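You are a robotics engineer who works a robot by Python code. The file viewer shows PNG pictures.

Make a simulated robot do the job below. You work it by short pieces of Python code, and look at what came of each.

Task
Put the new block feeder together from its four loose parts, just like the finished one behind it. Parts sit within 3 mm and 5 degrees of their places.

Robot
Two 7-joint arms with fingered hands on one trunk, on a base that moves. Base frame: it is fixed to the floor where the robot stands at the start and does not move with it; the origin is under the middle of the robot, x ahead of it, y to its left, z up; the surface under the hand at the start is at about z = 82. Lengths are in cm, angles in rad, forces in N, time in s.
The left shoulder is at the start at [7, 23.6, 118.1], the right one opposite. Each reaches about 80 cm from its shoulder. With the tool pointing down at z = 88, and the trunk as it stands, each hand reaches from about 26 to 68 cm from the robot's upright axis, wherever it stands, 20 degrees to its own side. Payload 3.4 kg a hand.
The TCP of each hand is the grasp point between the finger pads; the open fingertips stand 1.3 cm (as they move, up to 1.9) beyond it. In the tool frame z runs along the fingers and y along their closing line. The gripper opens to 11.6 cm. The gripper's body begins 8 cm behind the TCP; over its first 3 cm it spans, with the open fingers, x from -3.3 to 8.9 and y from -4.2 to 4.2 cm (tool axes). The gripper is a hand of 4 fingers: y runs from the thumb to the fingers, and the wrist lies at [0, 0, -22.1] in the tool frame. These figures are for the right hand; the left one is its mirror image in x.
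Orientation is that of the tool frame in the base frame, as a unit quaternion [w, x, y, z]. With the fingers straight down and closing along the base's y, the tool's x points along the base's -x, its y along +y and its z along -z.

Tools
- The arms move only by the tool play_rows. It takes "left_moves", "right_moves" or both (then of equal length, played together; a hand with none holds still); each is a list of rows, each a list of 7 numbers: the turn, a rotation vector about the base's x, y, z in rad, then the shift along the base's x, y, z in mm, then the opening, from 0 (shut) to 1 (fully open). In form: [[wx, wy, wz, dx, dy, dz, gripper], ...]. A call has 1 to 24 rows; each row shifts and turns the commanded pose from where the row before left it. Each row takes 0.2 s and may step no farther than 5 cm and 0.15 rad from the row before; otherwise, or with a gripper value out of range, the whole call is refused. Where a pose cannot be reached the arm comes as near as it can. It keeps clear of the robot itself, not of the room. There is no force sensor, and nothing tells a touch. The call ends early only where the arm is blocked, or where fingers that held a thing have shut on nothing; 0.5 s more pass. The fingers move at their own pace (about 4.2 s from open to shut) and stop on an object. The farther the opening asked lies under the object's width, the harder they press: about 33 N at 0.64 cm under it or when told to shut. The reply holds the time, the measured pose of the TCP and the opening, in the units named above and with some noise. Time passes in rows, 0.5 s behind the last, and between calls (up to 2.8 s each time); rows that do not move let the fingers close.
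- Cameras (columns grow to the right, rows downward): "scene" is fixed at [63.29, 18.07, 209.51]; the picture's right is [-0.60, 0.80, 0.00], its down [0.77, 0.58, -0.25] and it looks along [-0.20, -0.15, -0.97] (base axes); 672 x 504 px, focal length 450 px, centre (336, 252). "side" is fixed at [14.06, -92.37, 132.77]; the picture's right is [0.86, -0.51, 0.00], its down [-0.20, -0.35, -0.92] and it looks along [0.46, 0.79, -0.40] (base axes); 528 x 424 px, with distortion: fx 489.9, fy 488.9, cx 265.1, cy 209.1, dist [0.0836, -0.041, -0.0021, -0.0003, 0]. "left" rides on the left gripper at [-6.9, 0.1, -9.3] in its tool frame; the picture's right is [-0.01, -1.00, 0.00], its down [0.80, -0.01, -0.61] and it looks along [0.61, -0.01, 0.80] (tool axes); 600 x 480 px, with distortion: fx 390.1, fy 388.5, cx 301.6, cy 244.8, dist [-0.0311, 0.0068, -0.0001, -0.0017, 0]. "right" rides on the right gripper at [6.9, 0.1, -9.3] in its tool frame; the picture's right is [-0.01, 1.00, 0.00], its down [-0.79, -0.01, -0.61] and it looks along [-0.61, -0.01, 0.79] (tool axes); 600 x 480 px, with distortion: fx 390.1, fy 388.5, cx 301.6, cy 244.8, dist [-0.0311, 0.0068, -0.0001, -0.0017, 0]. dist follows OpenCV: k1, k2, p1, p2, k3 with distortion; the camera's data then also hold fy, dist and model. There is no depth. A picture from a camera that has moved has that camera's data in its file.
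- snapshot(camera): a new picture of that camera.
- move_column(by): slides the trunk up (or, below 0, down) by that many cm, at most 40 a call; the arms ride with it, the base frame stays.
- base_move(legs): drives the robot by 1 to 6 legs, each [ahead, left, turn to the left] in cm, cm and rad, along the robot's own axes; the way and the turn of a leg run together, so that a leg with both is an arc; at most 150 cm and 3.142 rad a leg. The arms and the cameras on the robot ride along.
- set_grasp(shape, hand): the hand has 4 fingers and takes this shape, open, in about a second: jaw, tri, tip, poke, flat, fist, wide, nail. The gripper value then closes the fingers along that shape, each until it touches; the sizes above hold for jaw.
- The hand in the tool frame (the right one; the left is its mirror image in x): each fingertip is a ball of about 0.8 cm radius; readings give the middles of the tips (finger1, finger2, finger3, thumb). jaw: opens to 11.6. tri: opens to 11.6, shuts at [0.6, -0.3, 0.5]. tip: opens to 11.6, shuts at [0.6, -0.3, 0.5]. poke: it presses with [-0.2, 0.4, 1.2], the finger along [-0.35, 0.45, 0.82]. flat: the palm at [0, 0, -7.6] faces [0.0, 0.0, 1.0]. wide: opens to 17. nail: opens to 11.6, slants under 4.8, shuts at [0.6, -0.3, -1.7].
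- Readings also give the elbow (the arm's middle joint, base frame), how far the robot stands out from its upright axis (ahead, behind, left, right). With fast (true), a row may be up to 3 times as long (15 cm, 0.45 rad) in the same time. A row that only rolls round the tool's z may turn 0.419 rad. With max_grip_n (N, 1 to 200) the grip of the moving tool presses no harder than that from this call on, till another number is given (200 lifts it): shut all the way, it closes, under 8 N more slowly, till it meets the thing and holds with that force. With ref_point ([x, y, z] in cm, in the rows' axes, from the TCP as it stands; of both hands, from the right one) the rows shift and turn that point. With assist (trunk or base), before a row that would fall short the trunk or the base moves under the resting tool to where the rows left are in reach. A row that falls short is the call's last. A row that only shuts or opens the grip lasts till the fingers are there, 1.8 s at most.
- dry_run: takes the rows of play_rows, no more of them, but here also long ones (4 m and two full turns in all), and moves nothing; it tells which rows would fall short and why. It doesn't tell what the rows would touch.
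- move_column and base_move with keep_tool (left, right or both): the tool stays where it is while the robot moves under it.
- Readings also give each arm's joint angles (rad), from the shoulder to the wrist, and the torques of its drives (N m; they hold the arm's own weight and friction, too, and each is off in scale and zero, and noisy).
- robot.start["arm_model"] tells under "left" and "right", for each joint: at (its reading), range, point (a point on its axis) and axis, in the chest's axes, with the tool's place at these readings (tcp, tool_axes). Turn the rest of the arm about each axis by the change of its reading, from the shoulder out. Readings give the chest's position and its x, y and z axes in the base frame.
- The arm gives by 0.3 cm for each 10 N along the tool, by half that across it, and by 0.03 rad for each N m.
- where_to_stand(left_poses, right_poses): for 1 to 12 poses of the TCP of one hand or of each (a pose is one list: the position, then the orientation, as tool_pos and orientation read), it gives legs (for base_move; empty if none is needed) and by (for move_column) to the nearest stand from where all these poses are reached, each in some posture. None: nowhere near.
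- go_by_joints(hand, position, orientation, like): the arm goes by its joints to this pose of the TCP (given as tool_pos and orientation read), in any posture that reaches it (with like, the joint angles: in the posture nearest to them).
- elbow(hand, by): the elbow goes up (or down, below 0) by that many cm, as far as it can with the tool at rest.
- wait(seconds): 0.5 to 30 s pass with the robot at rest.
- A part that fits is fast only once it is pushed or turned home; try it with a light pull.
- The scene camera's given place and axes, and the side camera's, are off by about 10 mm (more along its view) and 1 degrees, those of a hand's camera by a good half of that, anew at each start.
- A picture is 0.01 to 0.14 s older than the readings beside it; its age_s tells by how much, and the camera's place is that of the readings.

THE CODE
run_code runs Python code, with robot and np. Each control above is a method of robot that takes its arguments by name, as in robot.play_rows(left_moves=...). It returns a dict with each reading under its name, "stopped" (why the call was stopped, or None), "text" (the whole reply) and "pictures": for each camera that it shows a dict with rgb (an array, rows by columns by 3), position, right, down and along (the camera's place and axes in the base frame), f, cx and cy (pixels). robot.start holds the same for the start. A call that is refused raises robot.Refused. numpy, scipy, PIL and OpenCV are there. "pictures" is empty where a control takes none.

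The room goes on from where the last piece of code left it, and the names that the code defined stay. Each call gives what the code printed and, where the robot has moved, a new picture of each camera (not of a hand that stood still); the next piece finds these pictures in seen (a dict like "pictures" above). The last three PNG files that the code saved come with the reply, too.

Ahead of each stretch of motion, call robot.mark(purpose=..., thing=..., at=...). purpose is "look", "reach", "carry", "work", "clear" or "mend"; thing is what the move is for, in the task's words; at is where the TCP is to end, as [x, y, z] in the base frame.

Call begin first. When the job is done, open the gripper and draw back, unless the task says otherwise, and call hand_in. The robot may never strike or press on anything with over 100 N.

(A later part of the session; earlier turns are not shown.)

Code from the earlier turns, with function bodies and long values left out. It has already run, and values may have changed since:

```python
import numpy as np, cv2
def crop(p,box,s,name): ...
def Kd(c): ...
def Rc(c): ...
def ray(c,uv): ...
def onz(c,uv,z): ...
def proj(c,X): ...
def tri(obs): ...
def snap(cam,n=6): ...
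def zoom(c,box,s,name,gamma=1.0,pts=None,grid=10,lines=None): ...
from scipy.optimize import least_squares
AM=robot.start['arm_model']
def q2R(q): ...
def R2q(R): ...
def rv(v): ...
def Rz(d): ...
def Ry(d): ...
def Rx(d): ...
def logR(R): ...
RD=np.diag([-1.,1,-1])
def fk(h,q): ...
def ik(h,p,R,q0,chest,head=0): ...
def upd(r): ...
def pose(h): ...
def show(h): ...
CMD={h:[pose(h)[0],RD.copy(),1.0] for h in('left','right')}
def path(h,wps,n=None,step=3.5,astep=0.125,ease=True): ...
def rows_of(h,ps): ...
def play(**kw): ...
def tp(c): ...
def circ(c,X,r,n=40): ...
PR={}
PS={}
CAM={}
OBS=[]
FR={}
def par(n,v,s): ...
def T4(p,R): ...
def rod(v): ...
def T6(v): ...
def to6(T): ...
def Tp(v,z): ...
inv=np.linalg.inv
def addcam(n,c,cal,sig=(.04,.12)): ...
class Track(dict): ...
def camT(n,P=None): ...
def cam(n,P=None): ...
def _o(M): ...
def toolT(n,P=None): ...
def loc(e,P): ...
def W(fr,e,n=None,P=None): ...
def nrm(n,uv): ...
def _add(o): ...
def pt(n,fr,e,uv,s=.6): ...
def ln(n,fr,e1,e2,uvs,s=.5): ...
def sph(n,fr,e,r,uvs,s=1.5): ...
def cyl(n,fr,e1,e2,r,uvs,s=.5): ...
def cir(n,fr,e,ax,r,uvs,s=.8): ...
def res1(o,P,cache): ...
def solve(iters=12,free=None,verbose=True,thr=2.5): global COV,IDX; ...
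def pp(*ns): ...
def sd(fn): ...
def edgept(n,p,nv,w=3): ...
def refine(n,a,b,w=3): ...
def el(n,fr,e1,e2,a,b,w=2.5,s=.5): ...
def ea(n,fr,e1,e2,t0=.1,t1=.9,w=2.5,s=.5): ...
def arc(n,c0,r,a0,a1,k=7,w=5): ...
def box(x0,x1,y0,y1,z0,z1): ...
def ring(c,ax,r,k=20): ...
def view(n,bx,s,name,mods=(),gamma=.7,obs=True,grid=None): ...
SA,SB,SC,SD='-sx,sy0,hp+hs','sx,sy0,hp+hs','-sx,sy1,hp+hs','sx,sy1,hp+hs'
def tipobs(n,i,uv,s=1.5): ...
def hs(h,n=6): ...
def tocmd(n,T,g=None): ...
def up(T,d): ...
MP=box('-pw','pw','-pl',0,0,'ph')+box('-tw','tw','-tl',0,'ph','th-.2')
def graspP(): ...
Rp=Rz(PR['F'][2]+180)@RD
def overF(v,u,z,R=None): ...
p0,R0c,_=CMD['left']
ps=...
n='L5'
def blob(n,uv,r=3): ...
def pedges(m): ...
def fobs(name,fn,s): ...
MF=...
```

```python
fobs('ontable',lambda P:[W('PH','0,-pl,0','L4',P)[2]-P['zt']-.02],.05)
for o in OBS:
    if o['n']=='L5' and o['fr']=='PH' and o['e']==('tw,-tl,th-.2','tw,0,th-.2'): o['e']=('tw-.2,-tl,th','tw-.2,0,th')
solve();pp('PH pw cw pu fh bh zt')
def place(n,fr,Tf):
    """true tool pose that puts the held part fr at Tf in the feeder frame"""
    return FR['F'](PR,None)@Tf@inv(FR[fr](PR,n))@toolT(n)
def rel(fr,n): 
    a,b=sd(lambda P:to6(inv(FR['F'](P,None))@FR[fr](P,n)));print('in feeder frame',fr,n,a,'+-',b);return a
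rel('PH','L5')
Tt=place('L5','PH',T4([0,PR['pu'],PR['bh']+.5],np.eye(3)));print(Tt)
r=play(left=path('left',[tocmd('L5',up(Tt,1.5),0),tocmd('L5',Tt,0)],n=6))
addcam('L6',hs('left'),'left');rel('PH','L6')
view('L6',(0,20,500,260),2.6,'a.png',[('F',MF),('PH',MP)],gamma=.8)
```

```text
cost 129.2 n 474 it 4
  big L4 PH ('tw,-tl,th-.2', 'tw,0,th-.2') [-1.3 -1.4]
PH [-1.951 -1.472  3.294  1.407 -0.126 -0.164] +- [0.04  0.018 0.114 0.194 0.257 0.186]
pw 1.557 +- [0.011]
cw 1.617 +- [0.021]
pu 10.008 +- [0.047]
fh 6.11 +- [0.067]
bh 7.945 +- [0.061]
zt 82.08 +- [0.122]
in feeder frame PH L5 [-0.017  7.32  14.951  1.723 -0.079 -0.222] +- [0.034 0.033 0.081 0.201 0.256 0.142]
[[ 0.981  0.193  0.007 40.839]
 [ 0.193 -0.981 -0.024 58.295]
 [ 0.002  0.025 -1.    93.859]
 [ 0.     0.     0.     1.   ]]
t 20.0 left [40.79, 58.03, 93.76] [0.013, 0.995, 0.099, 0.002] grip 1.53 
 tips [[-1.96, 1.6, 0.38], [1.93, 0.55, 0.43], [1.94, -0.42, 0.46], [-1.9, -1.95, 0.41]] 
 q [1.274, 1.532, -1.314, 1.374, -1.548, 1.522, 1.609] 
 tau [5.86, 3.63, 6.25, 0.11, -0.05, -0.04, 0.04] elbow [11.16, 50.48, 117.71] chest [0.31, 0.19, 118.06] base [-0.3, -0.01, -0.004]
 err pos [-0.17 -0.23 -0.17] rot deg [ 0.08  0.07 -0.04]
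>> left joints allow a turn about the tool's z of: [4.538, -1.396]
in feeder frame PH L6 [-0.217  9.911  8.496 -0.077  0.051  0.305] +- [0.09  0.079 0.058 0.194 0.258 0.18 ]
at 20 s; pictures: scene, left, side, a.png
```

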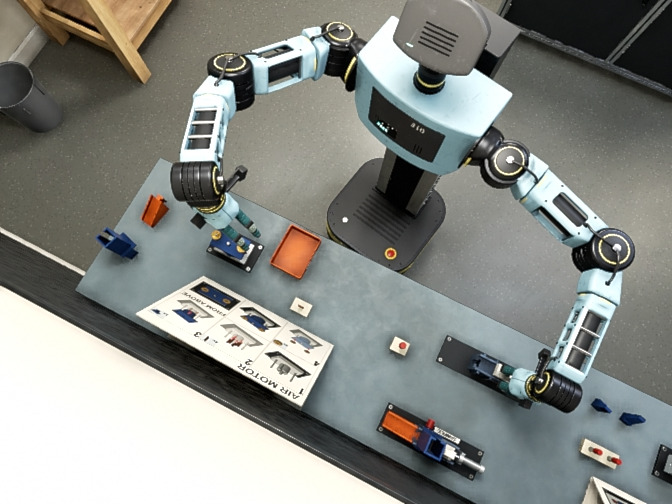

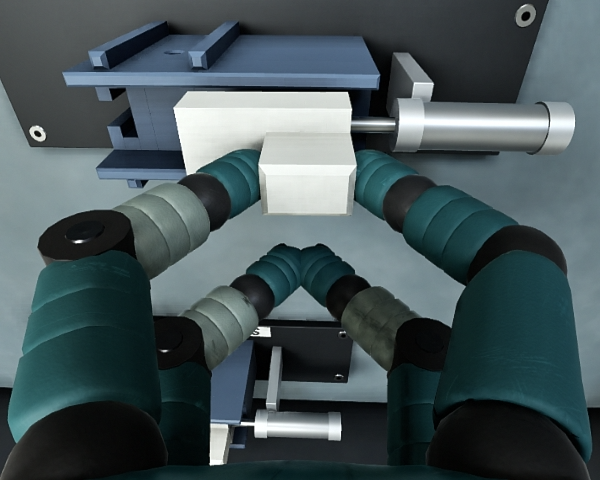

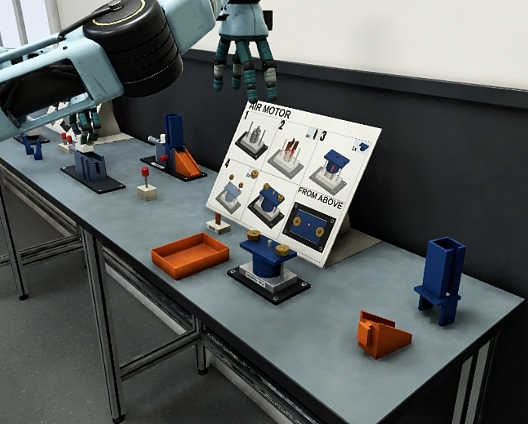

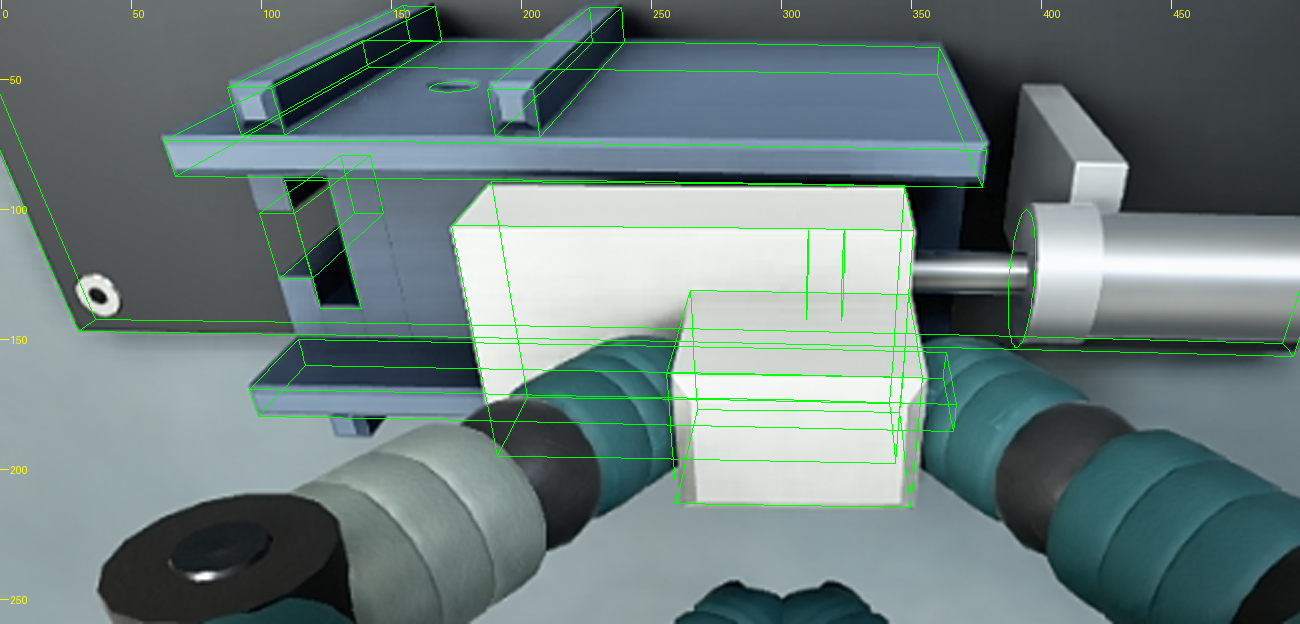

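```python
OBS[:]=[o for o in OBS if not(o['n']=='L4' and o['e']==('tw,-tl,th-.2','tw,0,th-.2'))]
SL={}
def slipT(P,n,fr,piv):
    T=np.eye(4)
    for k in SL.get((fr,n),[]): T=T6(P[k])@T
    o=T4(piv,np.eye(3));return o@T@inv(o)
def newslip(fr,n,prev,s=(.03,.7)):
    k='sl_%s_%s'%(fr,n);par(k,np.zeros(6),[s[0]]*3+[s[1]]*3);SL[(fr,n)]=SL.get((fr,prev),[])+[k]
FLIP=T4([0,0,0],Rx(180))
FR['PH']=lambda P,n:toolT(n,P)@slipT(P,n,'PH',[-1.9,0,.4])@T6(P['PH'])@FLIP
def pedges(m,low=True):
    if low: ea(m,'PH','-pw,-pl,pc','-pw,0,pc');ea(m,'PH','-pw,-pl,0','-pw,-pl,ph',.2,.9);ea(m,'PH','-pw,0,0','-pw,0,ph',.2,.9)
    ea(m,'PH','-pw,-pl,ph','pw,-pl,ph',.05,.6);ea(m,'PH','-pw,0,ph','pw,0,ph',.03,.22);ea(m,'PH','-tw,-tl,ph','-tw,0,ph')
    ea(m,'PH','-pw,-pl,ph','-pw,0,ph');ea(m,'PH','-tw,-tl,th-.2','-tw,0,th-.2');ea(m,'PH','-tw,0,ph','-tw,0,th',.1,.6);ea(m,'PH','-tw,-tl,ph','-tw,-tl,th',.1,.8);ea(m,'PH','-tw,-tl,th-.2','tw,-tl,th-.2');ea(m,'PH','-tw,0,th-.2','tw,0,th-.2');ea(m,'PH','tw-.2,-tl,th','tw-.2,0,th',w=1.2,s=1)
n='L6';newslip('PH',n,'L5');pedges(n)
pt(n,'F',SB,blob(n,(37,133),4),.5);pt(n,'F',SC,blob(n,(526,15),4),.5)
ea(n,'F','-bw,bl,hp','-bw,bl,bh');ea(n,'F','-bw,0,hp','-bw,bl,hp',.5,.95,w=3);ea(n,'F','bw,0,bh-.1','bw,bl,bh-.1',.02,.3);ea(n,'F','px,py0,hp','px,0,hp',.05,.6)
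ea(n,'F','-bx,b1,hp','-bx,b1,bz',w=3);ea(n,'F','-bx,b0,hp','-bx,b1,hp',w=3);ea(n,'G','-px,bl,0','-px,py1,0',.1,.7,w=3)
solve()
def fedges(n):
    ea(n,'F','-bw,0,bh-.1','-bw,bl,bh-.1',w=1.2);ea(n,'F','-cw,0,bh-.1','-cw,bl,bh-.1',.01,.075,w=1.5);ea(n,'F','cw,0,bh-.1','cw,bl,bh-.1',.02,.3,w=1.5);ea(n,'F','cw,0,fh','cw,bl,fh',.02,.25,w=1.5)
    ea(n,'F','cw,0,fh','cw,0,bh',w=1.5);ea(n,'F','-sw,s2,fh','sw,s2,fh',.55,.95,w=1.5);ea(n,'F','sw,s1,fh','sw,s2,fh',.2,.8,w=1.5);ea(n,'F','-sw,s1,fh','-sw,s2,fh',.2,.7,w=1.5);ea(n,'F','sn,0,fh','sn,s1,fh',.3,.8,w=1.5);ea(n,'F','sn,s1,fh','sw,s1,fh',.2,.8,w=1.5)
    ea(n,'F','-sn,0,fh','-sn,s1,fh',.2,.8,w=1.5);ea(n,'F','-sn,0,fh','-sw,0,fh',.2,.9,w=1.5)
    for r_ in('r0','r1','r2','r3'): ea(n,'F',f'-rx,{r_},hp',f'-rx,{r_},rh',.1,.9 if r_!='r2' else .45,w=1.5)
    ea(n,'F','-rx,r0,rh-.15','-rx,r1,rh-.15',.2,.8,w=2);ea(n,'F','-rx,r2,rh-.15','-rx,r3,rh-.15',.2,.8,w=2)
    ea(n,'F','-bx,b0,bz','-bx,b1,bz',.2,.8,w=1.5);ea(n,'F','-bw,0,hp','-bw,0,bh',.8,.97,w=1.5)
fedges(n)
ea(n,'G','-bw,bl,hp','-bw,bl,bh');ea(n,'G','px,bl,hp','px,py1,hp',.4,.9);ea(n,'G','-bx,b0,hp','-bx,b0,bz');ea(n,'G','-px,py1,hp','px,py1,hp',.4,.9)
solve()
pp('cal_left zt F PH sl_PH_L6 pl pw ph tl tw th bw bl bh cw fh sn s1 s2 sw sb r0 r1 r2 r3 rx rh hy hz rz h0 h1 pu hp n_L5 n_L6');rel('PH','L6')
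view('L6',(50,10,370,230),4,'a.png',[('F',MF),('PH',MP)],gamma=.8)
addcam('D6',snap('side',6),'side');addcam('S6',snap('scene',6),'scene')
FR['PH6']=lambda P,n:FR['PH'](P,'L6')
view('D6',(55,115,130,195),13,'b.png',[('F',MF),('PH6',MP)],gamma=.8)
```

```text
cost 123.7 n 516 it 2
cost 141.3 n 564 it 3
  big L6 F ('-bw,0,hp', '-bw,0,bh') [ 0.3 -1.3]
cal_left [ 0.171  0.12  -0.919 -0.458 -0.665 -0.121] +- [0.032 0.055 0.077 0.099 0.12  0.105]
zt 82.078 +- [0.113]
F [40.596 49.459 11.396] +- [0.054 0.06  0.14 ]
PH [-1.956 -1.471  3.277  1.455 -0.057 -0.192] +- [0.038 0.017 0.108 0.179 0.237 0.175]
sl_PH_L6 [ 0.001 -0.037 -0.018 -0.841 -0.053 -0.059] +- [0.01  0.005 0.02  0.204 0.251 0.194]
pl 5.347 +- [0.027]
pw 1.559 +- [0.01]
ph 1.733 +- [0.049]
tl 2.605 +- [0.015]
tw 0.805 +- [0.006]
th 4.164 +- [0.047]
bw 2.092 +- [0.009]
bl 10.99 +- [0.036]
bh 7.983 +- [0.044]
cw 1.621 +- [0.009]
fh 6.121 +- [0.044]
sn 0.534 +- [0.009]
s1 0.557 +- [0.016]
s2 1.238 +- [0.018]
sw 1.033 +- [0.01]
sb 2.798 +- [0.128]
r0 0.935 +- [0.028]
r1 1.541 +- [0.028]
r2 4.437 +- [0.027]
r3 5.041 +- [0.027]
rx 2.688 +- [0.014]
rh 7.669 +- [0.078]
hy 2.961 +- [0.052]
hz 4.645 +- [0.246]
rz 7.037 +- [0.055]
h0 8.661 +- [0.033]
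h1 9.194 +- [0.035]
pu 10.011 +- [0.04]
hp 0.714 +- [0.04]
n_L5 [ 0.007 -0.081  0.023  0.084 -0.023  0.034] +- [0.063 0.059 0.057 0.096 0.103 0.095]
n_L6 [-0.004  0.015  0.054  0.009 -0.054  0.08 ] +- [0.065 0.058 0.055 0.096 0.104 0.095]
in feeder frame PH L6 [-0.132  9.897  8.479 -0.864  0.045  0.201] +- [0.031 0.032 0.065 0.217 0.271 0.174]
at 20 s; pictures: a.png, b.png
```

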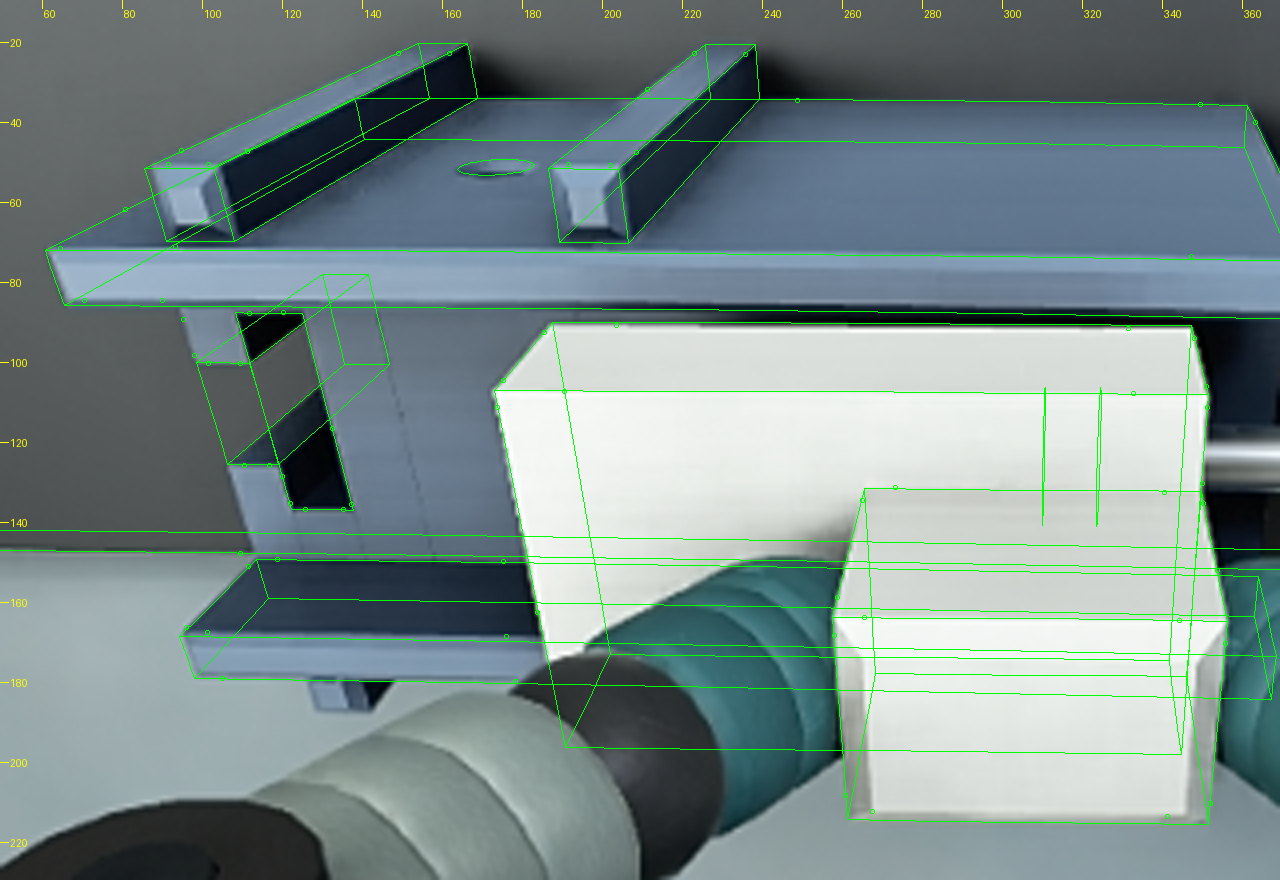

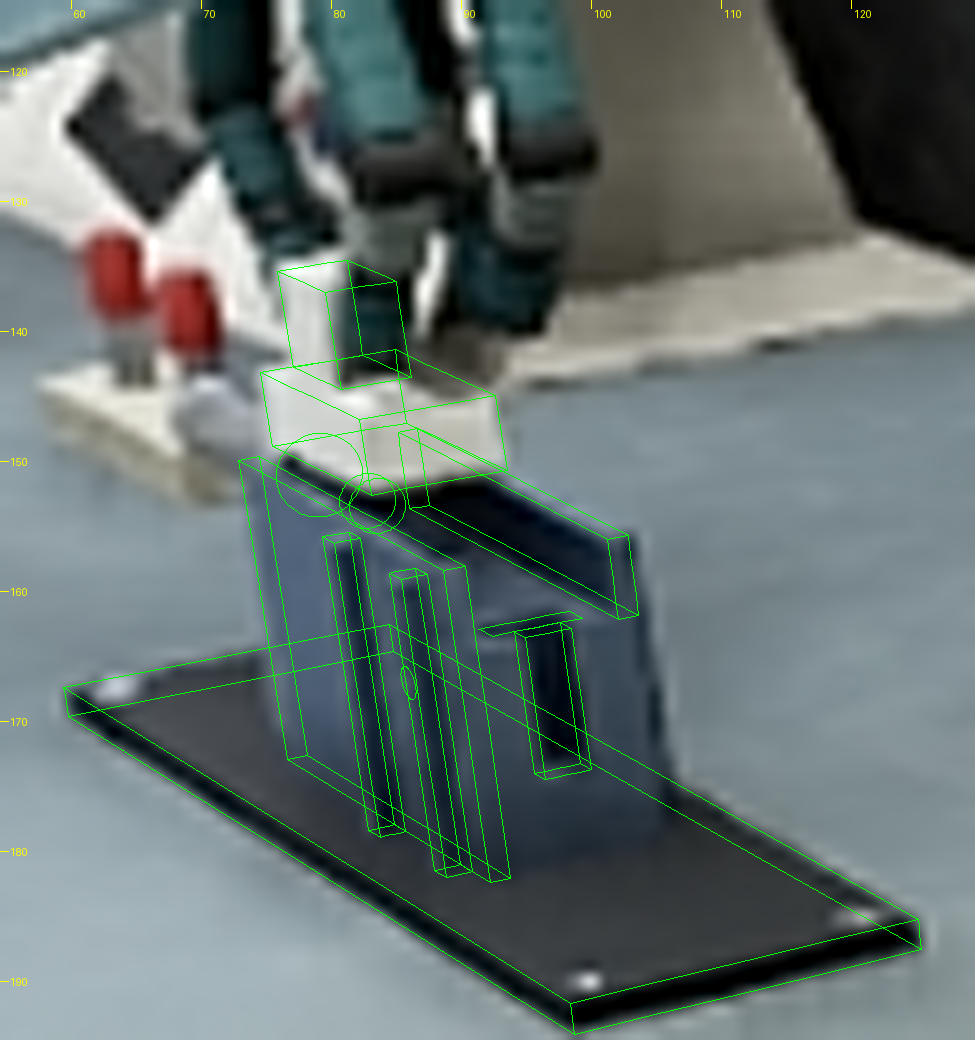

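```python
Tt=place('L6','PH',T4([0,PR['pu'],PR['bh']+.03],Rx(-.3)))
p,R,_=tocmd('L6',Tt)
r=play(left=[(p+[0,0,.2],R,0),(p,R,0)])
def trackP(n,prev,low=True):
    addcam(n,hs('left'),'left');newslip('PH',n,prev);pedges(n,low)
    for e in(SB,SC):
        uv=proj(cam(n),W('F',e))[0]
        if 8<uv[0]<590 and 8<uv[1]<470: pt(n,'F',e,blob(n,uv,4),.5)
    ea(n,'F','-bw,bl,hp','-bw,bl,bh',w=4);ea(n,'F','-bw,0,hp','-bw,bl,hp',.5,.95,w=4);ea(n,'F','bw,0,bh-.1','bw,bl,bh-.1',.02,.15,w=4);ea(n,'F','px,py0,hp','px,0,hp',.05,.6,w=4)
    ea(n,'F','-bx,b1,hp','-bx,b1,bz',w=4);ea(n,'F','-bx,b0,hp','-bx,b1,hp',w=4);ea(n,'G','-px,bl,0','-px,py1,0',.1,.7,w=3)
    solve(verbose=False);fedges(n);solve();pp('sl_PH_'+n);rel('PH',n)
    view(n,(30,10,450,230),3,'a.png',[('F',MF),('PH',MP)],gamma=.8)
trackP('L7','L6')
```

```text
t 20.7 left [40.92, 58.17, 93.51] [0.009, 0.995, 0.099, -0.001] grip 1.53 
 tips [[-1.96, 1.6, 0.38], [1.93, 0.55, 0.43], [1.94, -0.42, 0.46], [-1.9, -1.95, 0.41]] 
 q [1.265, 1.52, -1.319, 1.361, -1.555, 1.515, 1.607] 
 tau [5.92, 3.75, 5.86, 0.19, -0.08, -0.03, 0.03] elbow [11.59, 50.71, 117.53] chest [0.32, 0.19, 118.06] base [-0.3, -0.01, -0.004]
 err pos [-0.15 -0.19  0.05] rot deg [-0.06  0.39  0.15]
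>> left joints allow a turn about the tool's z of: [4.538, -1.396]
cost 172.5 n 648 it 2
  big L6 F ('-bw,0,hp', '-bw,0,bh') [ 0.2 -1.3]
sl_PH_L7 [-0.002 -0.001 -0.006 -0.06   0.056  0.008] +- [0.01  0.006 0.021 0.224 0.275 0.213]
in feeder frame PH L7 [ 0.032 10.035  7.958 -0.474  0.18   0.199] +- [0.03  0.03  0.061 0.214 0.266 0.172]
at 21 s; pictures: scene, left, side, a.png
```

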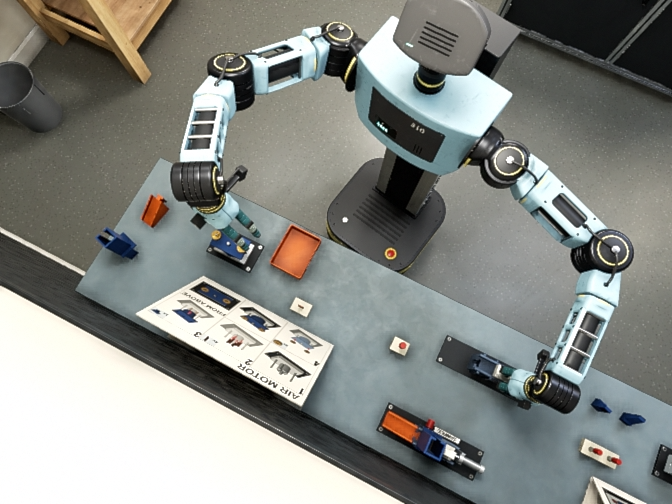

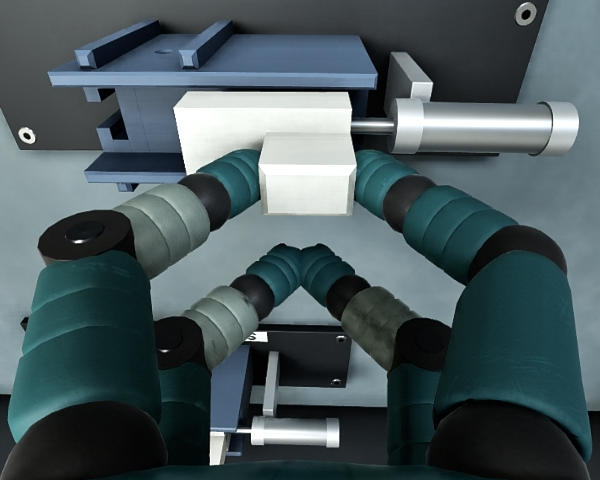

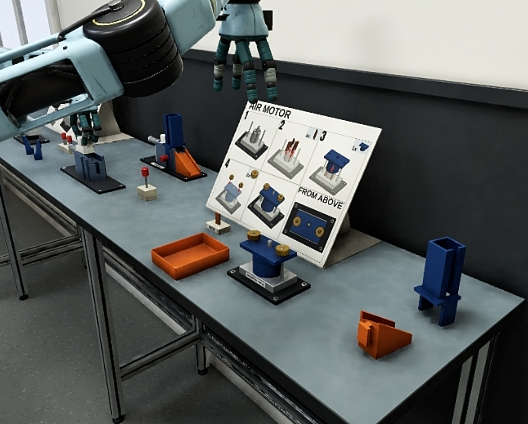

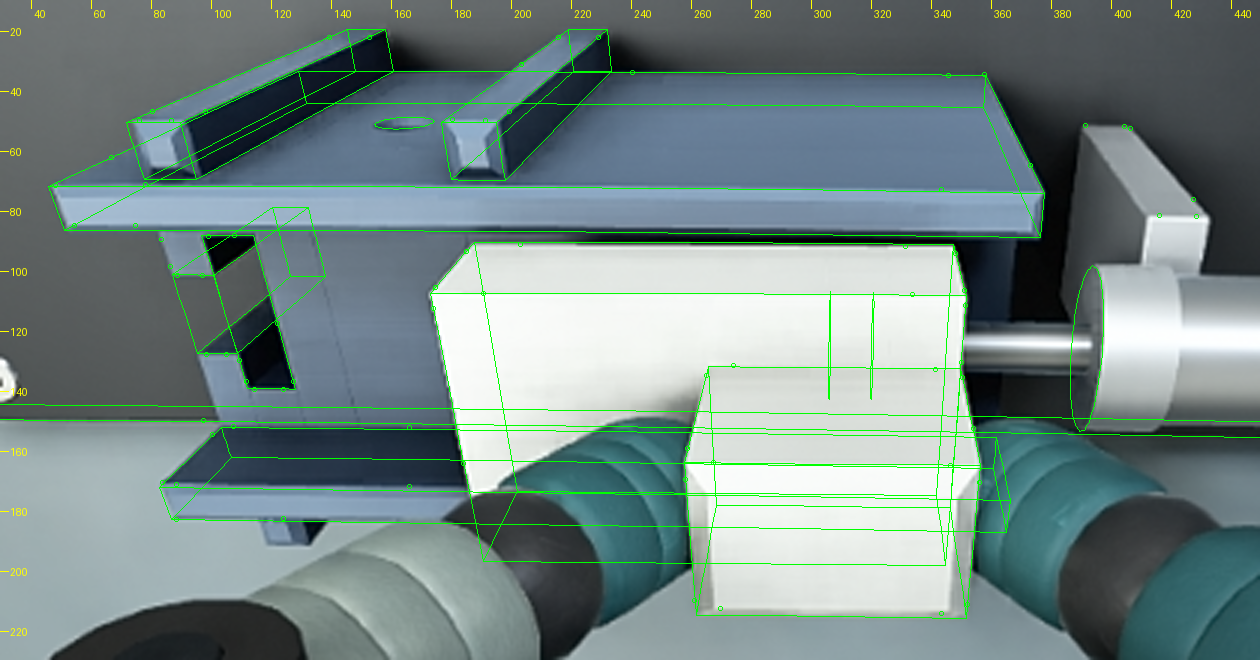

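```python
p,R,_=CMD['left'];RF=Rz(PR['F'][2])
d=RF@np.array([-.03,-.02,0])
r=play(left=[(p+d+[0,0,-z],R,0) for z in(.25,.5,.8,1.15,1.5,1.75,1.87)])
trackP('L8','L7',low=False)
```

```text
t 22.4 left [40.96, 58.12, 91.42] [0.009, 0.995, 0.099, -0.001] grip 1.53 
 tips [[-1.96, 1.6, 0.38], [1.93, 0.55, 0.43], [1.94, -0.42, 0.46], [-1.9, -1.95, 0.41]] 
 q [1.232, 1.511, -1.339, 1.351, -1.548, 1.463, 1.606] 
 tau [5.66, 3.1, 5.73, -0.47, -0.17, -0.12, -0.01] elbow [11.42, 50.35, 117.38] chest [0.31, 0.18, 118.06] base [-0.3, -0.01, -0.004]
 err pos [-0.08 -0.21 -0.17] rot deg [-0.06  0.39  0.15]
>> left joints allow a turn about the tool's z of: [4.538, -1.396]
cost 193.3 n 724 it 2
  big L6 F ('-bw,0,hp', '-bw,0,bh') [ 0.2 -1.4]
  big L8 F ('bw,0,bh-.1', 'bw,bl,bh-.1') [1.3 0.2]
sl_PH_L8 [-0.001 -0.002 -0.006 -0.064  0.065  0.192] +- [0.011 0.006 0.021 0.251 0.344 0.244]
in feeder frame PH L8 [ 0.057  9.976  6.143 -0.535  0.149  0.017] +- [0.032 0.03  0.059 0.248 0.345 0.214]
at 22 s; pictures: scene, left, side, a.png
```

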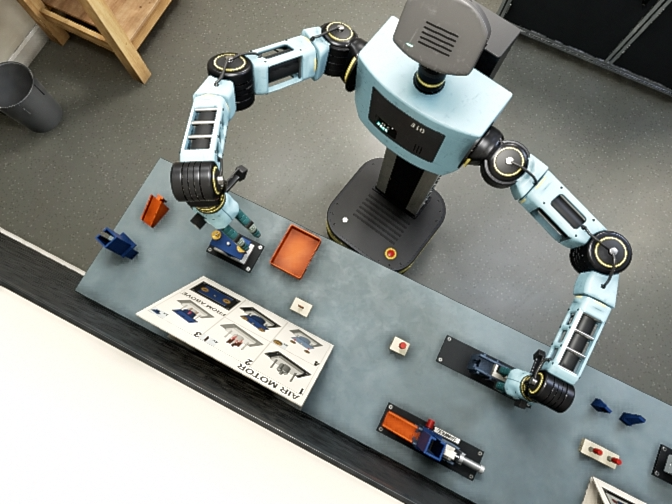

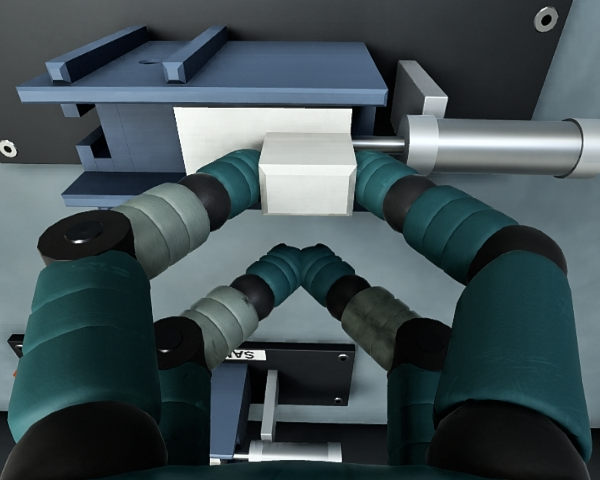

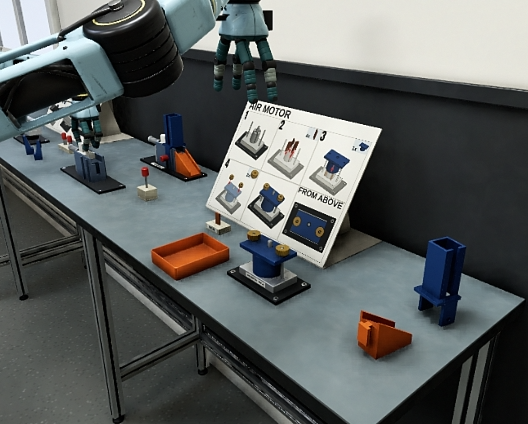

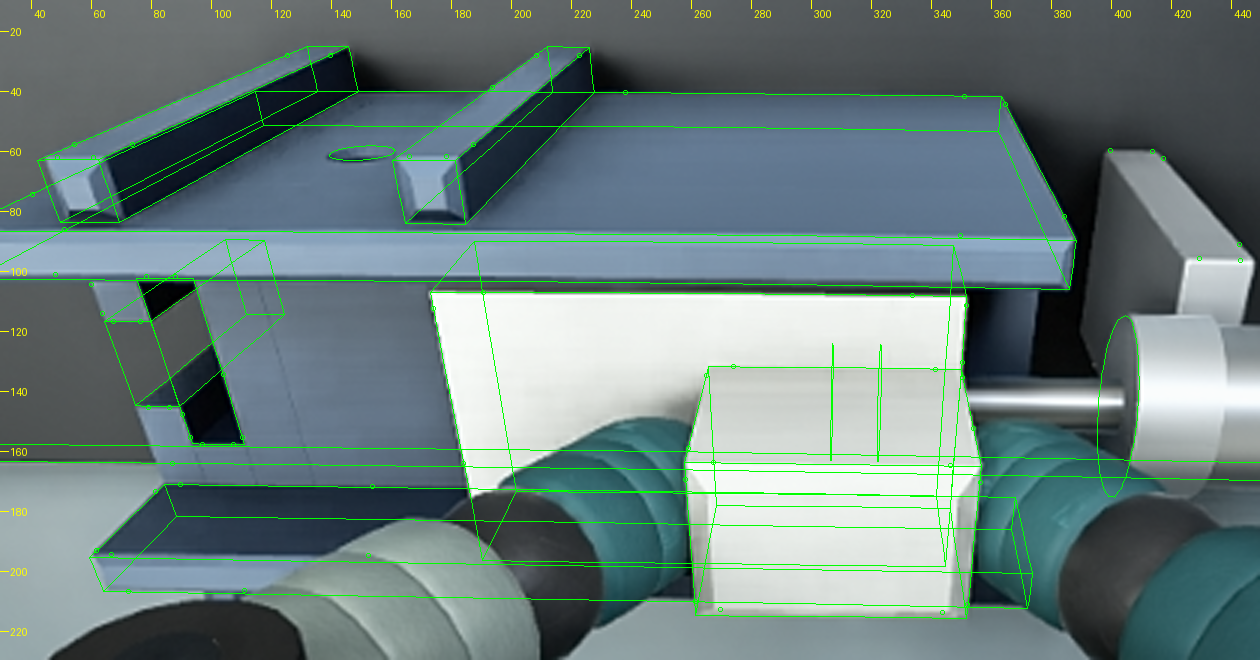

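```python
par('C0',[56,-48,92],[4,4,15]);FR['C0']=lambda P,n:Tp(P['C0'],P['zt'])
par('M0',[73,-46,85],[4,4,15]);FR['M0']=lambda P,n:Tp(P['M0'],P['zt'])
for k,v,s in [('cl',7,.6),('cx',2.05,.2),('cb',6.2,.5),('cf',1.9,.5),('ct',5.3,.4),('tn',.48,.1),('tq',.98,.1),('t1',.6,.15),('t2',1.2,.15),('tb',2.2,.4),('cwi',1.7,.2),('cg',1,.5),
 ('mt',2.0,.2),('mu',2.0,.2),('mh',14,1),('fx',2.7,.3),('fy',2.8,.3),('ml',4.4,.6),('mf',4.9,.6),('lx0',2.15,.1),('lx1',2.7,.2),('ly',1.4,.1),('mz',1,.4),('ms',.6,.2),('mi',1.65,.2)]: par(k,v,s)
# chute frame: y to the T (world -x), x = world +y
for e,uv in [('cx,0,0',(168.7,208.7)),('cx,-cl,0',(152.5,227.3)),('-cx,0,cb',(150.0,193.8)),('-cx,-cl,cf',(139.8,218.3))]: pt('S0','C0',e,uv,.7)
for e,uv in [('cx,0,cb',(360.7,309.5)),('-cx,0,cb',(379,324)),('-cwi*-1,-cl,cf',(394.7,321.5)),('-cx,-cl,cf',(411.6,333.5)),('-cx,0,0',(375.7,359.3)),('-cx,-cl,0',(410.3,343)),('cx,0,0',(357.5,344.5)),('tq,t2,ct',(358.2,322)),('-tq,t2,ct',(367,329.6)),('-tq,t2,tb',(365.3,346))]: pt('D0','C0',e,uv,.7)
for e,uv in [('cx,0,0',(32.3,71.7)),('cx,-cl,0',(59.5,136)),('-cx,-cl,cf',(20.5,142.8))]: pt('R0','C0',e,uv,.8)
# magazine frame: slot side -x (world -y), y = world -x
for e,a,b in [('mt,mu,mh',(116.5,237),(427.8,240.5)),('mt,-mu,mh',(105,247.3),(446.5,235.3)),('-mt,-mu,mh',(94.3,237),(465.8,246)),('-mt,mu,mh',(106,226.3),(446,251.3))]: pt('S0','M0',e,a,.7);pt('D0','M0',e,b,.7)
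for e,uv in [('lx1,ly,0',(138.2,252)),('lx1,-ly,0',(130.8,259)),('fx,fy,mf',(135.5,244.3)),('-fx,fy,mf',(122.3,231.7))]: pt('S0','M0',e,uv,.8)
for e,uv in [('-lx1,ly,0',(441,326)),('-lx1,-ly,0',(453.5,322)),('lx1,ly,0',(417.6,308.8)),('fx,fy,mf',(413.8,287)),('-fx,fy,ml',(437,306)),('-fx,-fy,mf',(461,295.8)),('-lx1,0,mz',(448.3,319))]: pt('D0','M0',e,uv,.8)
for e,uv in [('lx1,ly,0',(96,193)),('lx1,-ly,0',(101.8,210)),('lx1,0,mz',(96.7,206.5))]: pt('R0','M0',e,uv,1)
tipobs('R0',3,arc('R0',(54,172),33,-15,100));tipobs('R0',0,arc('R0',(557,168),33,80,195))
tipobs('R0',2,arc('R0',(102,275),25,-10,100));tipobs('R0',1,arc('R0',(511,273),25,80,190))
solve();pp('cal_right cal_scene C0 M0 cl cx cb cf ct tq t2 tb mt mu mh fx fy ml mf lx1 ly mz')
MC=[(f'{s}cx,0,0',f'{s}cx,0,cb') for s in'+-']+[(f'{s}cx,-cl,0',f'{s}cx,-cl,cf') for s in'+-']+[(f'{s}cx,0,0',f'{s}cx,-cl,0') for s in'+-']+[(f'{s}{w},0,cb',f'{s}{w},-cl,cf') for s in'+-' for w in('cx','cwi')]+[('-cx,0,0','cx,0,0'),('-cx,-cl,0','cx,-cl,0'),('-cwi,0,ct','cwi,0,ct'),('-cwi,-cl,cg','cwi,-cl,cg')]+box('-tq','tq','t1','t2','tb','ct')+box('-tn','tn',0,'t1','ct','ct')
MM=box('-mt','mt','-mu','mu','mf','mh')+box('-fx','fx','-fy','fy','ml','mf')+box('-lx1','-lx0','-ly','ly',0,'ml')+box('lx0','lx1','-ly','ly',0,'ml')+ring('-lx1,0,mz',0,'.38')
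view('D0',(345,225,475,370),7,'a.png',[('C0',MC),('M0',MM)])
view('R0',(0,0,600,330),2,'b.png',[('C0',MC),('M0',MM)])
s_,d_=cam('S0'),cam('D0')
print('board top',tri([(s_,(136,314)),(d_,(383,129))]),tri([(s_,(302,406)),(d_,(249,102))]))
print('board bottom',onz(s_,[(204,276),(334,346)],82))
print('motor',tri([(s_,(216,235)),(d_,(283,248))]))
print('table',onz(s_,[(162,158),(672,406),(77,290),(470,504)],82))
print('floor things',onz(s_,[(146,83),(45,130),(60,45)],0),onz(d_,[(117,418),(22,297)],0))
```

```text
cost 228.8 n 830 it 3
  big L6 F ('-bw,0,hp', '-bw,0,bh') [ 0.2 -1.4]
  big L8 F ('bw,0,bh-.1', 'bw,bl,bh-.1') [1.3 0.2]
  big D0 M0 ('-fx,-fy,mf',) [ 2.4 -0.1]
cal_right [-0.207 -0.003  0.684 -0.412  0.267  0.218] +- [0.089 0.082 0.082 0.297 0.325 0.184]
cal_scene [ 0.786  0.701 -0.052 -1.033  0.521 -0.831] +- [0.489 0.528 0.328 0.245 0.215 0.121]
C0 [ 58.666 -47.171  91.615] +- [0.183 0.272 0.528]
M0 [ 74.95  -45.808  85.449] +- [0.197 0.277 0.813]
cl 7.341 +- [0.078]
cx 1.985 +- [0.041]
cb 6.371 +- [0.116]
cf 1.65 +- [0.098]
ct 5.227 +- [0.124]
tq 0.978 +- [0.061]
t2 1.284 +- [0.09]
tb 2.187 +- [0.151]
mt 2.034 +- [0.055]
mu 1.981 +- [0.056]
mh 13.902 +- [0.106]
fx 2.645 +- [0.083]
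fy 2.755 +- [0.092]
ml 4.38 +- [0.168]
mf 4.812 +- [0.122]
lx1 2.686 +- [0.066]
ly 1.37 +- [0.056]
mz 1.092 +- [0.133]
board top (array([ 82.446, -21.046, 108.26 ]), [array([-1. ,  0.2]), array([-1. ,  0.4])]) (array([ 74.964,  20.432, 107.453]), [array([-0.1,  0. ]), array([-0.1,  0. ])])
board bottom [[ 67.448 -23.521  82.   ]
 [ 60.113  17.866  82.   ]]
motor (array([ 56.753, -25.65 ,  90.643]), [array([-0.3,  0.1]), array([-0.4,  0.1])])
table [[ 48.018 -57.81   82.   ]
 [ 16.448 100.046  82.   ]
 [ 92.472 -49.072  82.   ]
 [ 70.073  69.989  82.   ]]
floor things [[  12.209 -142.679    0.   ]
 [  63.26  -164.083    0.   ]
 [  23.741 -193.998    0.   ]] [[ 34.733  43.063   0.   ]
 [ 15.355 139.652   0.   ]]
at 22 s; pictures: a.png, b.png
```

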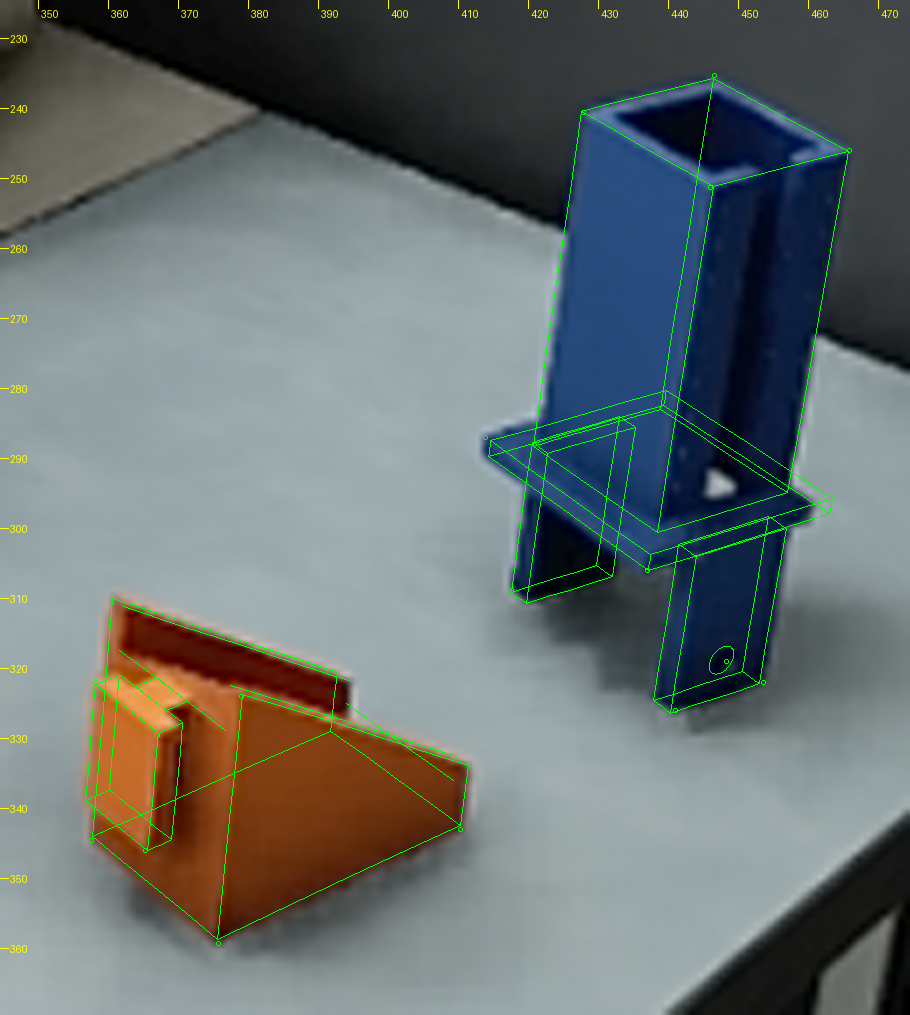

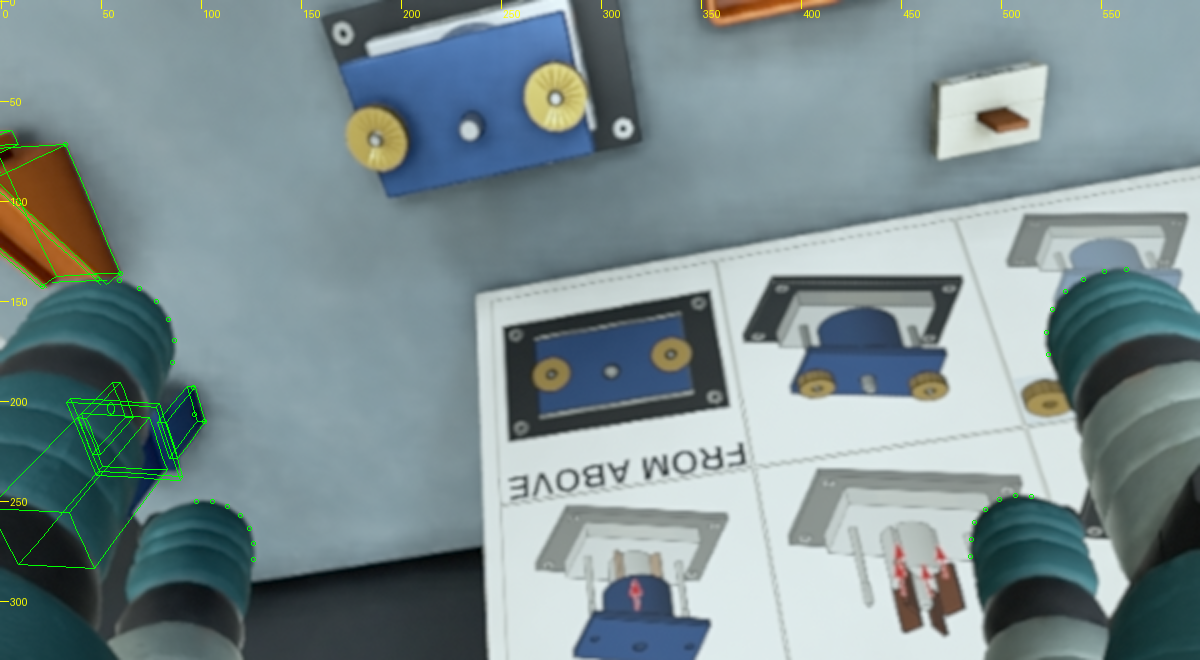

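```python
TH=11.35;RT=Rz(TH)
def tw_(v,u,z=0): return RT@np.array([v,u,z],float)
def handR(h,phi,tilt=0):
    """camera at azimuth phi; tilt>0 swings the fingers toward the camera's side (camera ends up on top)"""
    return Rz(phi)@Ry(-tilt)@(RD if h=='left' else Rz(180)@RD)
def ik2(h,p,R,q0,chest,head):
    C=Rz(head);pl=C.T@(np.array(p)-chest);Rl=C.T@R;rg=np.array(AM[h]['range']).copy();rg[6]=[-5,5]
    def f(q):
        a,b,pts,_=fk(h,q);return np.r_[a-pl,30*logR(b@Rl.T),0.05*(q-q0),.2*(q[2]-q0[2])]
    s=least_squares(f,np.clip(q0,rg[:,0]+1e-3,rg[:,1]-1e-3),bounds=(rg[:,0],rg[:,1]));pts=fk(h,s.x)[2]
    return s.x.round(2),round(np.linalg.norm(s.fun[:6]),2),(pts[3]+[0,0,chest[2]]).round(0),(pts[5]+[0,0,chest[2]]).round(0)
print(handR('right',0,55).round(2))
for v,u,hd in [(5,-50,TH),(5,-60,TH),(7,-68,TH)]:
    ch=tw_(v,u,118);print('stand',v,u,ch)
    print(' L chute',*ik2('left',W('C0','0,-3,2.8'),handR('left',181.6,0),np.array([1.3,.5,-1.4,1.4,-1.7,1.5,2.5]),ch,hd))
    print(' L chute tilt',*ik2('left',W('C0','0,-3,2.8'),handR('left',181.6,-15),np.array([1.3,.5,-1.4,1.4,-1.7,1.5,2.5]),ch,hd))
    for t in(45,60): print(' R mag',t,*ik2('right',W('M0','0,0,10.5'),handR('right',85.5,t),np.array([1.3,.5,-1.3,1.4,-1.5,1.,-2.3]),ch,hd))
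for v,u,hd in [(0,44,TH),(0,52,TH),(-4,52,TH),(-4,58,TH)]:
    ch=tw_(v,u,118);print('stand',v,u,ch)
    print(' L chute',*ik2('left',W('F','0,-3,4'),handR('left',101.4,0),np.array([1.3,.5,-1.4,1.4,-1.7,1.5,1.5]),ch,hd))
    for t in(45,60): print(' R mag',t,*ik2('right',W('F','0,3,15'),handR('right',TH,t),np.array([1.0,.8,-1.3,2,-1.,1.,-1]),ch,hd))
    print(' R pin pick',*ik2('right',W('K','0,0,8'),handR('right',TH,0),np.array([1.3,.8,-1.3,1.5,-1.6,1.5,-.8]),ch,hd))
    for x in(-12,-4.5): print(' R pin ins',*ik2('right',W('F',f'{x},3,6.5'),handR('right',TH,82),np.array([.3,.5,-.8,2,-.3,1.,-1]),ch,hd))
```

```text
[[ 0.57 -0.    0.82]
 [-0.   -1.    0.  ]
 [ 0.82 -0.   -0.57]]
stand 5 -50 [ 14.742 -48.038 118.   ]
 L chute [ 1.19 -0.08 -1.43  1.12 -1.98  1.56  2.57] 0.0 [ 32.  19. 109.] [ 46.  -8. 107.]
 L chute tilt [ 1.11  0.04 -1.44  1.43 -2.28  1.51  2.76] 0.0 [ 31.  22. 106.] [ 41.  -7. 106.]
 R mag 45 [ 1.19  0.69 -1.29  1.29 -1.26  0.97 -2.49] 0.0 [ 28. -39. 110.] [ 55. -25. 108.]
 R mag 60 [ 1.08  0.74 -1.26  1.27 -0.92  0.84 -2.82] 0.0 [ 27. -40. 109.] [ 54. -28. 104.]
stand 5 -60 [ 16.71  -57.843 118.   ]
 L chute [ 1.18  0.29 -1.42  1.48 -1.95  1.57  2.57] 0.0 [ 32.  29. 108.] [ 46.   2. 107.]
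 L chute tilt [ 1.1   0.39 -1.43  1.75 -2.24  1.49  2.72] 0.0 [ 30.  31. 107.] [ 41.   3. 106.]
 R mag 45 [ 1.2   0.46 -1.3   1.24 -1.43  0.92 -2.3 ] 0.0 [ 31. -33. 109.] [ 55. -15. 108.]
 R mag 60 [ 1.09  0.53 -1.27  1.26 -1.13  0.72 -2.61] 0.0 [ 29. -35. 107.] [ 54. -18. 104.]
stand 7 -68 [ 20.246 -65.293 118.   ]
 L chute [ 1.15  0.58 -1.42  1.75 -1.93  1.55  2.54] 0.0 [ 29.  36. 109.] [ 44.  10. 107.]
 L chute tilt [ 1.07  0.69 -1.42  1.99 -2.22  1.45  2.68] 0.0 [ 27.  39. 108.] [ 39.  11. 106.]
 R mag 45 [ 1.19  0.28 -1.31  1.23 -1.59  0.88 -2.11] 0.0 [ 32. -29. 109.] [ 53.  -7. 108.]
 R mag 60 [ 1.08  0.38 -1.29  1.28 -1.35  0.63 -2.38] 0.0 [ 30. -31. 106.] [ 52. -10. 104.]
stand 0 44 [ -8.659  43.14  118.   ]
 L chute [ 1.25 -0.07 -1.43  1.01 -1.92  1.54  1.06] 0.0 [ 33.  19. 110.] [ 50.  -6. 108.]
 R mag 45 [ 1.13  0.35 -1.36  1.99 -2.72  1.72 -0.15] 0.0 [ 31. -30. 107.] [ 34.  -0. 113.]
 R mag 60 [ 1.39  0.35 -1.75  2.06 -2.86  1.65  0.2 ] 0.0 [ 33. -30. 113.] [ 30.  -0. 108.]
 R pin pick [ 1.28  0.68 -1.31  1.37 -1.81  1.6  -0.91] 0.0 [ 29. -39. 112.] [ 55. -22. 112.]
 R pin ins [-0.59 -0.02 -0.8   1.99  1.36  0.71 -0.17] 0.0 [ -7. -21.  94.] [16. -0. 92.]
 R pin ins [-0.3  -0.03 -0.76  1.88  1.66  0.75 -0.3 ] 0.0 [  1. -21.  91.] [23. -0. 92.]
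stand 0 52 [-10.234  50.983 118.   ]
 L chute [ 1.34 -0.4  -1.57  0.58 -1.76  1.43  1.  ] 1.04 [ 30.  10. 113.] [ 49. -13. 108.]
 R mag 45 [ 1.12  0.65 -1.33  2.19 -2.67  1.62 -0.2 ] 0.0 [ 28. -38. 108.] [ 34.  -8. 113.]
 R mag 60 [ 1.54  0.64 -1.9   2.26 -2.86  1.52  0.26] 0.0 [ 30. -38. 116.] [ 30.  -8. 108.]
 R pin pick [ 1.28  0.84 -1.31  1.34 -1.77  1.57 -1.09] 0.0 [ 26. -42. 113.] [ 55. -30. 112.]
 R pin ins [-0.52  0.35 -0.78  2.18  1.64  0.84 -0.15] 0.0 [ -5. -31.  94.] [16. -8. 92.]
 R pin ins [-0.25  0.33 -0.76  2.06  1.9   0.85 -0.25] 0.0 [  2. -31.  92.] [23. -8. 92.]
stand -4 52 [-14.155  50.196 118.   ]
 L chute [ 1.36 -0.4  -1.57  0.49 -1.74  1.38  0.91] 3.14 [ 30.  10. 113.] [ 51. -12. 109.]
 R mag 45 [ 1.16  0.62 -1.32  2.04 -2.63  1.52 -0.26] 0.0 [ 29. -37. 109.] [ 38.  -8. 113.]
 R mag 60 [ 1.47  0.64 -1.81  2.13 -2.86  1.42  0.16] 0.0 [ 30. -38. 115.] [ 34.  -8. 108.]
 R pin pick [ 1.32  0.67 -1.31  1.06 -1.79  1.56 -1.21] 0.0 [ 29. -39. 113.] [ 59. -30. 112.]
 R pin ins [-0.37  0.34 -0.77  2.13  1.79  0.85 -0.21] 0.0 [ -1. -31.  93.] [20. -8. 92.]
 R pin ins [-0.11  0.31 -0.75  1.97  2.    0.84 -0.27] 0.0 [  6. -30.  91.] [27. -8. 92.]
stand -4 58 [-15.336  56.079 118.   ]
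 L chute [ 1.35 -0.4  -1.57  0.6  -1.77  1.32  1.01] 6.82 [ 30.  10. 113.] [ 48. -14. 109.]
 R mag 45 [ 1.15  0.84 -1.31  2.13 -2.58  1.41 -0.31] 0.0 [ 25. -42. 110.] [ 38. -14. 113.]
 R mag 60 [ 1.67  0.83 -2.03  2.22 -2.86  1.27  0.23] 0.01 [ 27. -42. 119.] [ 34. -14. 108.]
 R pin pick [ 1.33  0.74 -1.31  0.96 -1.77  1.55 -1.36] 0.0 [ 28. -40. 113.] [ 59. -36. 112.]
 R pin ins [-0.33  0.64 -0.76  2.22  1.91  0.93 -0.06] 0.0 [  1. -38.  95.] [ 20. -14.  92.]
 R pin ins [-0.09  0.58 -0.75  2.06  2.11  0.88 -0.13] 0.0 [  7. -37.  94.] [ 27. -14.  92.]
at 22 s; pictures: none, as the robot has not moved
```

```python
p,R,_=CMD['left']
r=play(left=[(p+[0,0,-.1],R,0)])
robot.mark(purpose='clear',thing='white pusher',at=[41.5,54,100])
p,R,_=CMD['left']
first=[(p,R,.31)]
CMD['left'][2]=.31
ps=first+path('left',[(p+[0,0,3.2],R,.31),((41.5,54,100),Rp,.45)],n=6)
r=play(left=ps)
addcam('L9',hs('left'),'left')
par('PF',[0,10,0,0,0,0],[.3,.3,.3,2,2,2]);FR['PF']=lambda P,n:FR['F'](P,n)@T4([0,0,P['fh']],np.eye(3))@T6(P['PF'])
view('L9',(160,0,480,160),4,'a.png',[('F',MF),('PF',MP)],gamma=.9)
view('L9',(140,250,400,470),4,'b.png',gamma=.6)
```

```text
t 22.6 left [40.96, 58.12, 91.41] [0.009, 0.995, 0.099, -0.001] grip 1.53 
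 tips [[-1.96, 1.6, 0.38], [1.93, 0.55, 0.43], [1.94, -0.42, 0.46], [-1.9, -1.95, 0.41]] 
 q [1.232, 1.51, -1.339, 1.349, -1.548, 1.463, 1.604] 
 tau [5.45, 2.84, 5.55, -0.45, -0.12, -0.24, -0.04] elbow [11.42, 50.35, 117.38] chest [0.28, 0.15, 118.06] base [-0.3, -0.01, -0.004]
 err pos [-0.08 -0.21 -0.08] rot deg [-0.06  0.39  0.15]
>> left joints allow a turn about the tool's z of: [4.538, -1.396]
t 25.1 left [41.6, 53.89, 99.99] [-0.002, 0.995, 0.095, -0.001] grip 5.14 
 tips [[-1.88, 3.47, 0.5], [1.92, 3.38, 0.48], [1.87, -3.41, 0.48], [-1.89, -3.41, 0.4]] 
 q [1.342, 1.524, -1.201, 1.529, -1.592, 1.71, 1.761] 
 tau [6.57, 1.83, 6.29, -0.16, -0.04, 0.11, -0.03] elbow [11.0, 50.74, 118.06] chest [0.33, 0.16, 118.06] base [-0.3, -0.01, -0.004]
 err pos [ 0.1  -0.11 -0.01] rot deg [ 0.22  0.14 -0.27]
>> left joints allow a turn about the tool's z of: [4.712, -1.222]
at 25 s; pictures: scene, left, side, a.png, b.png
```

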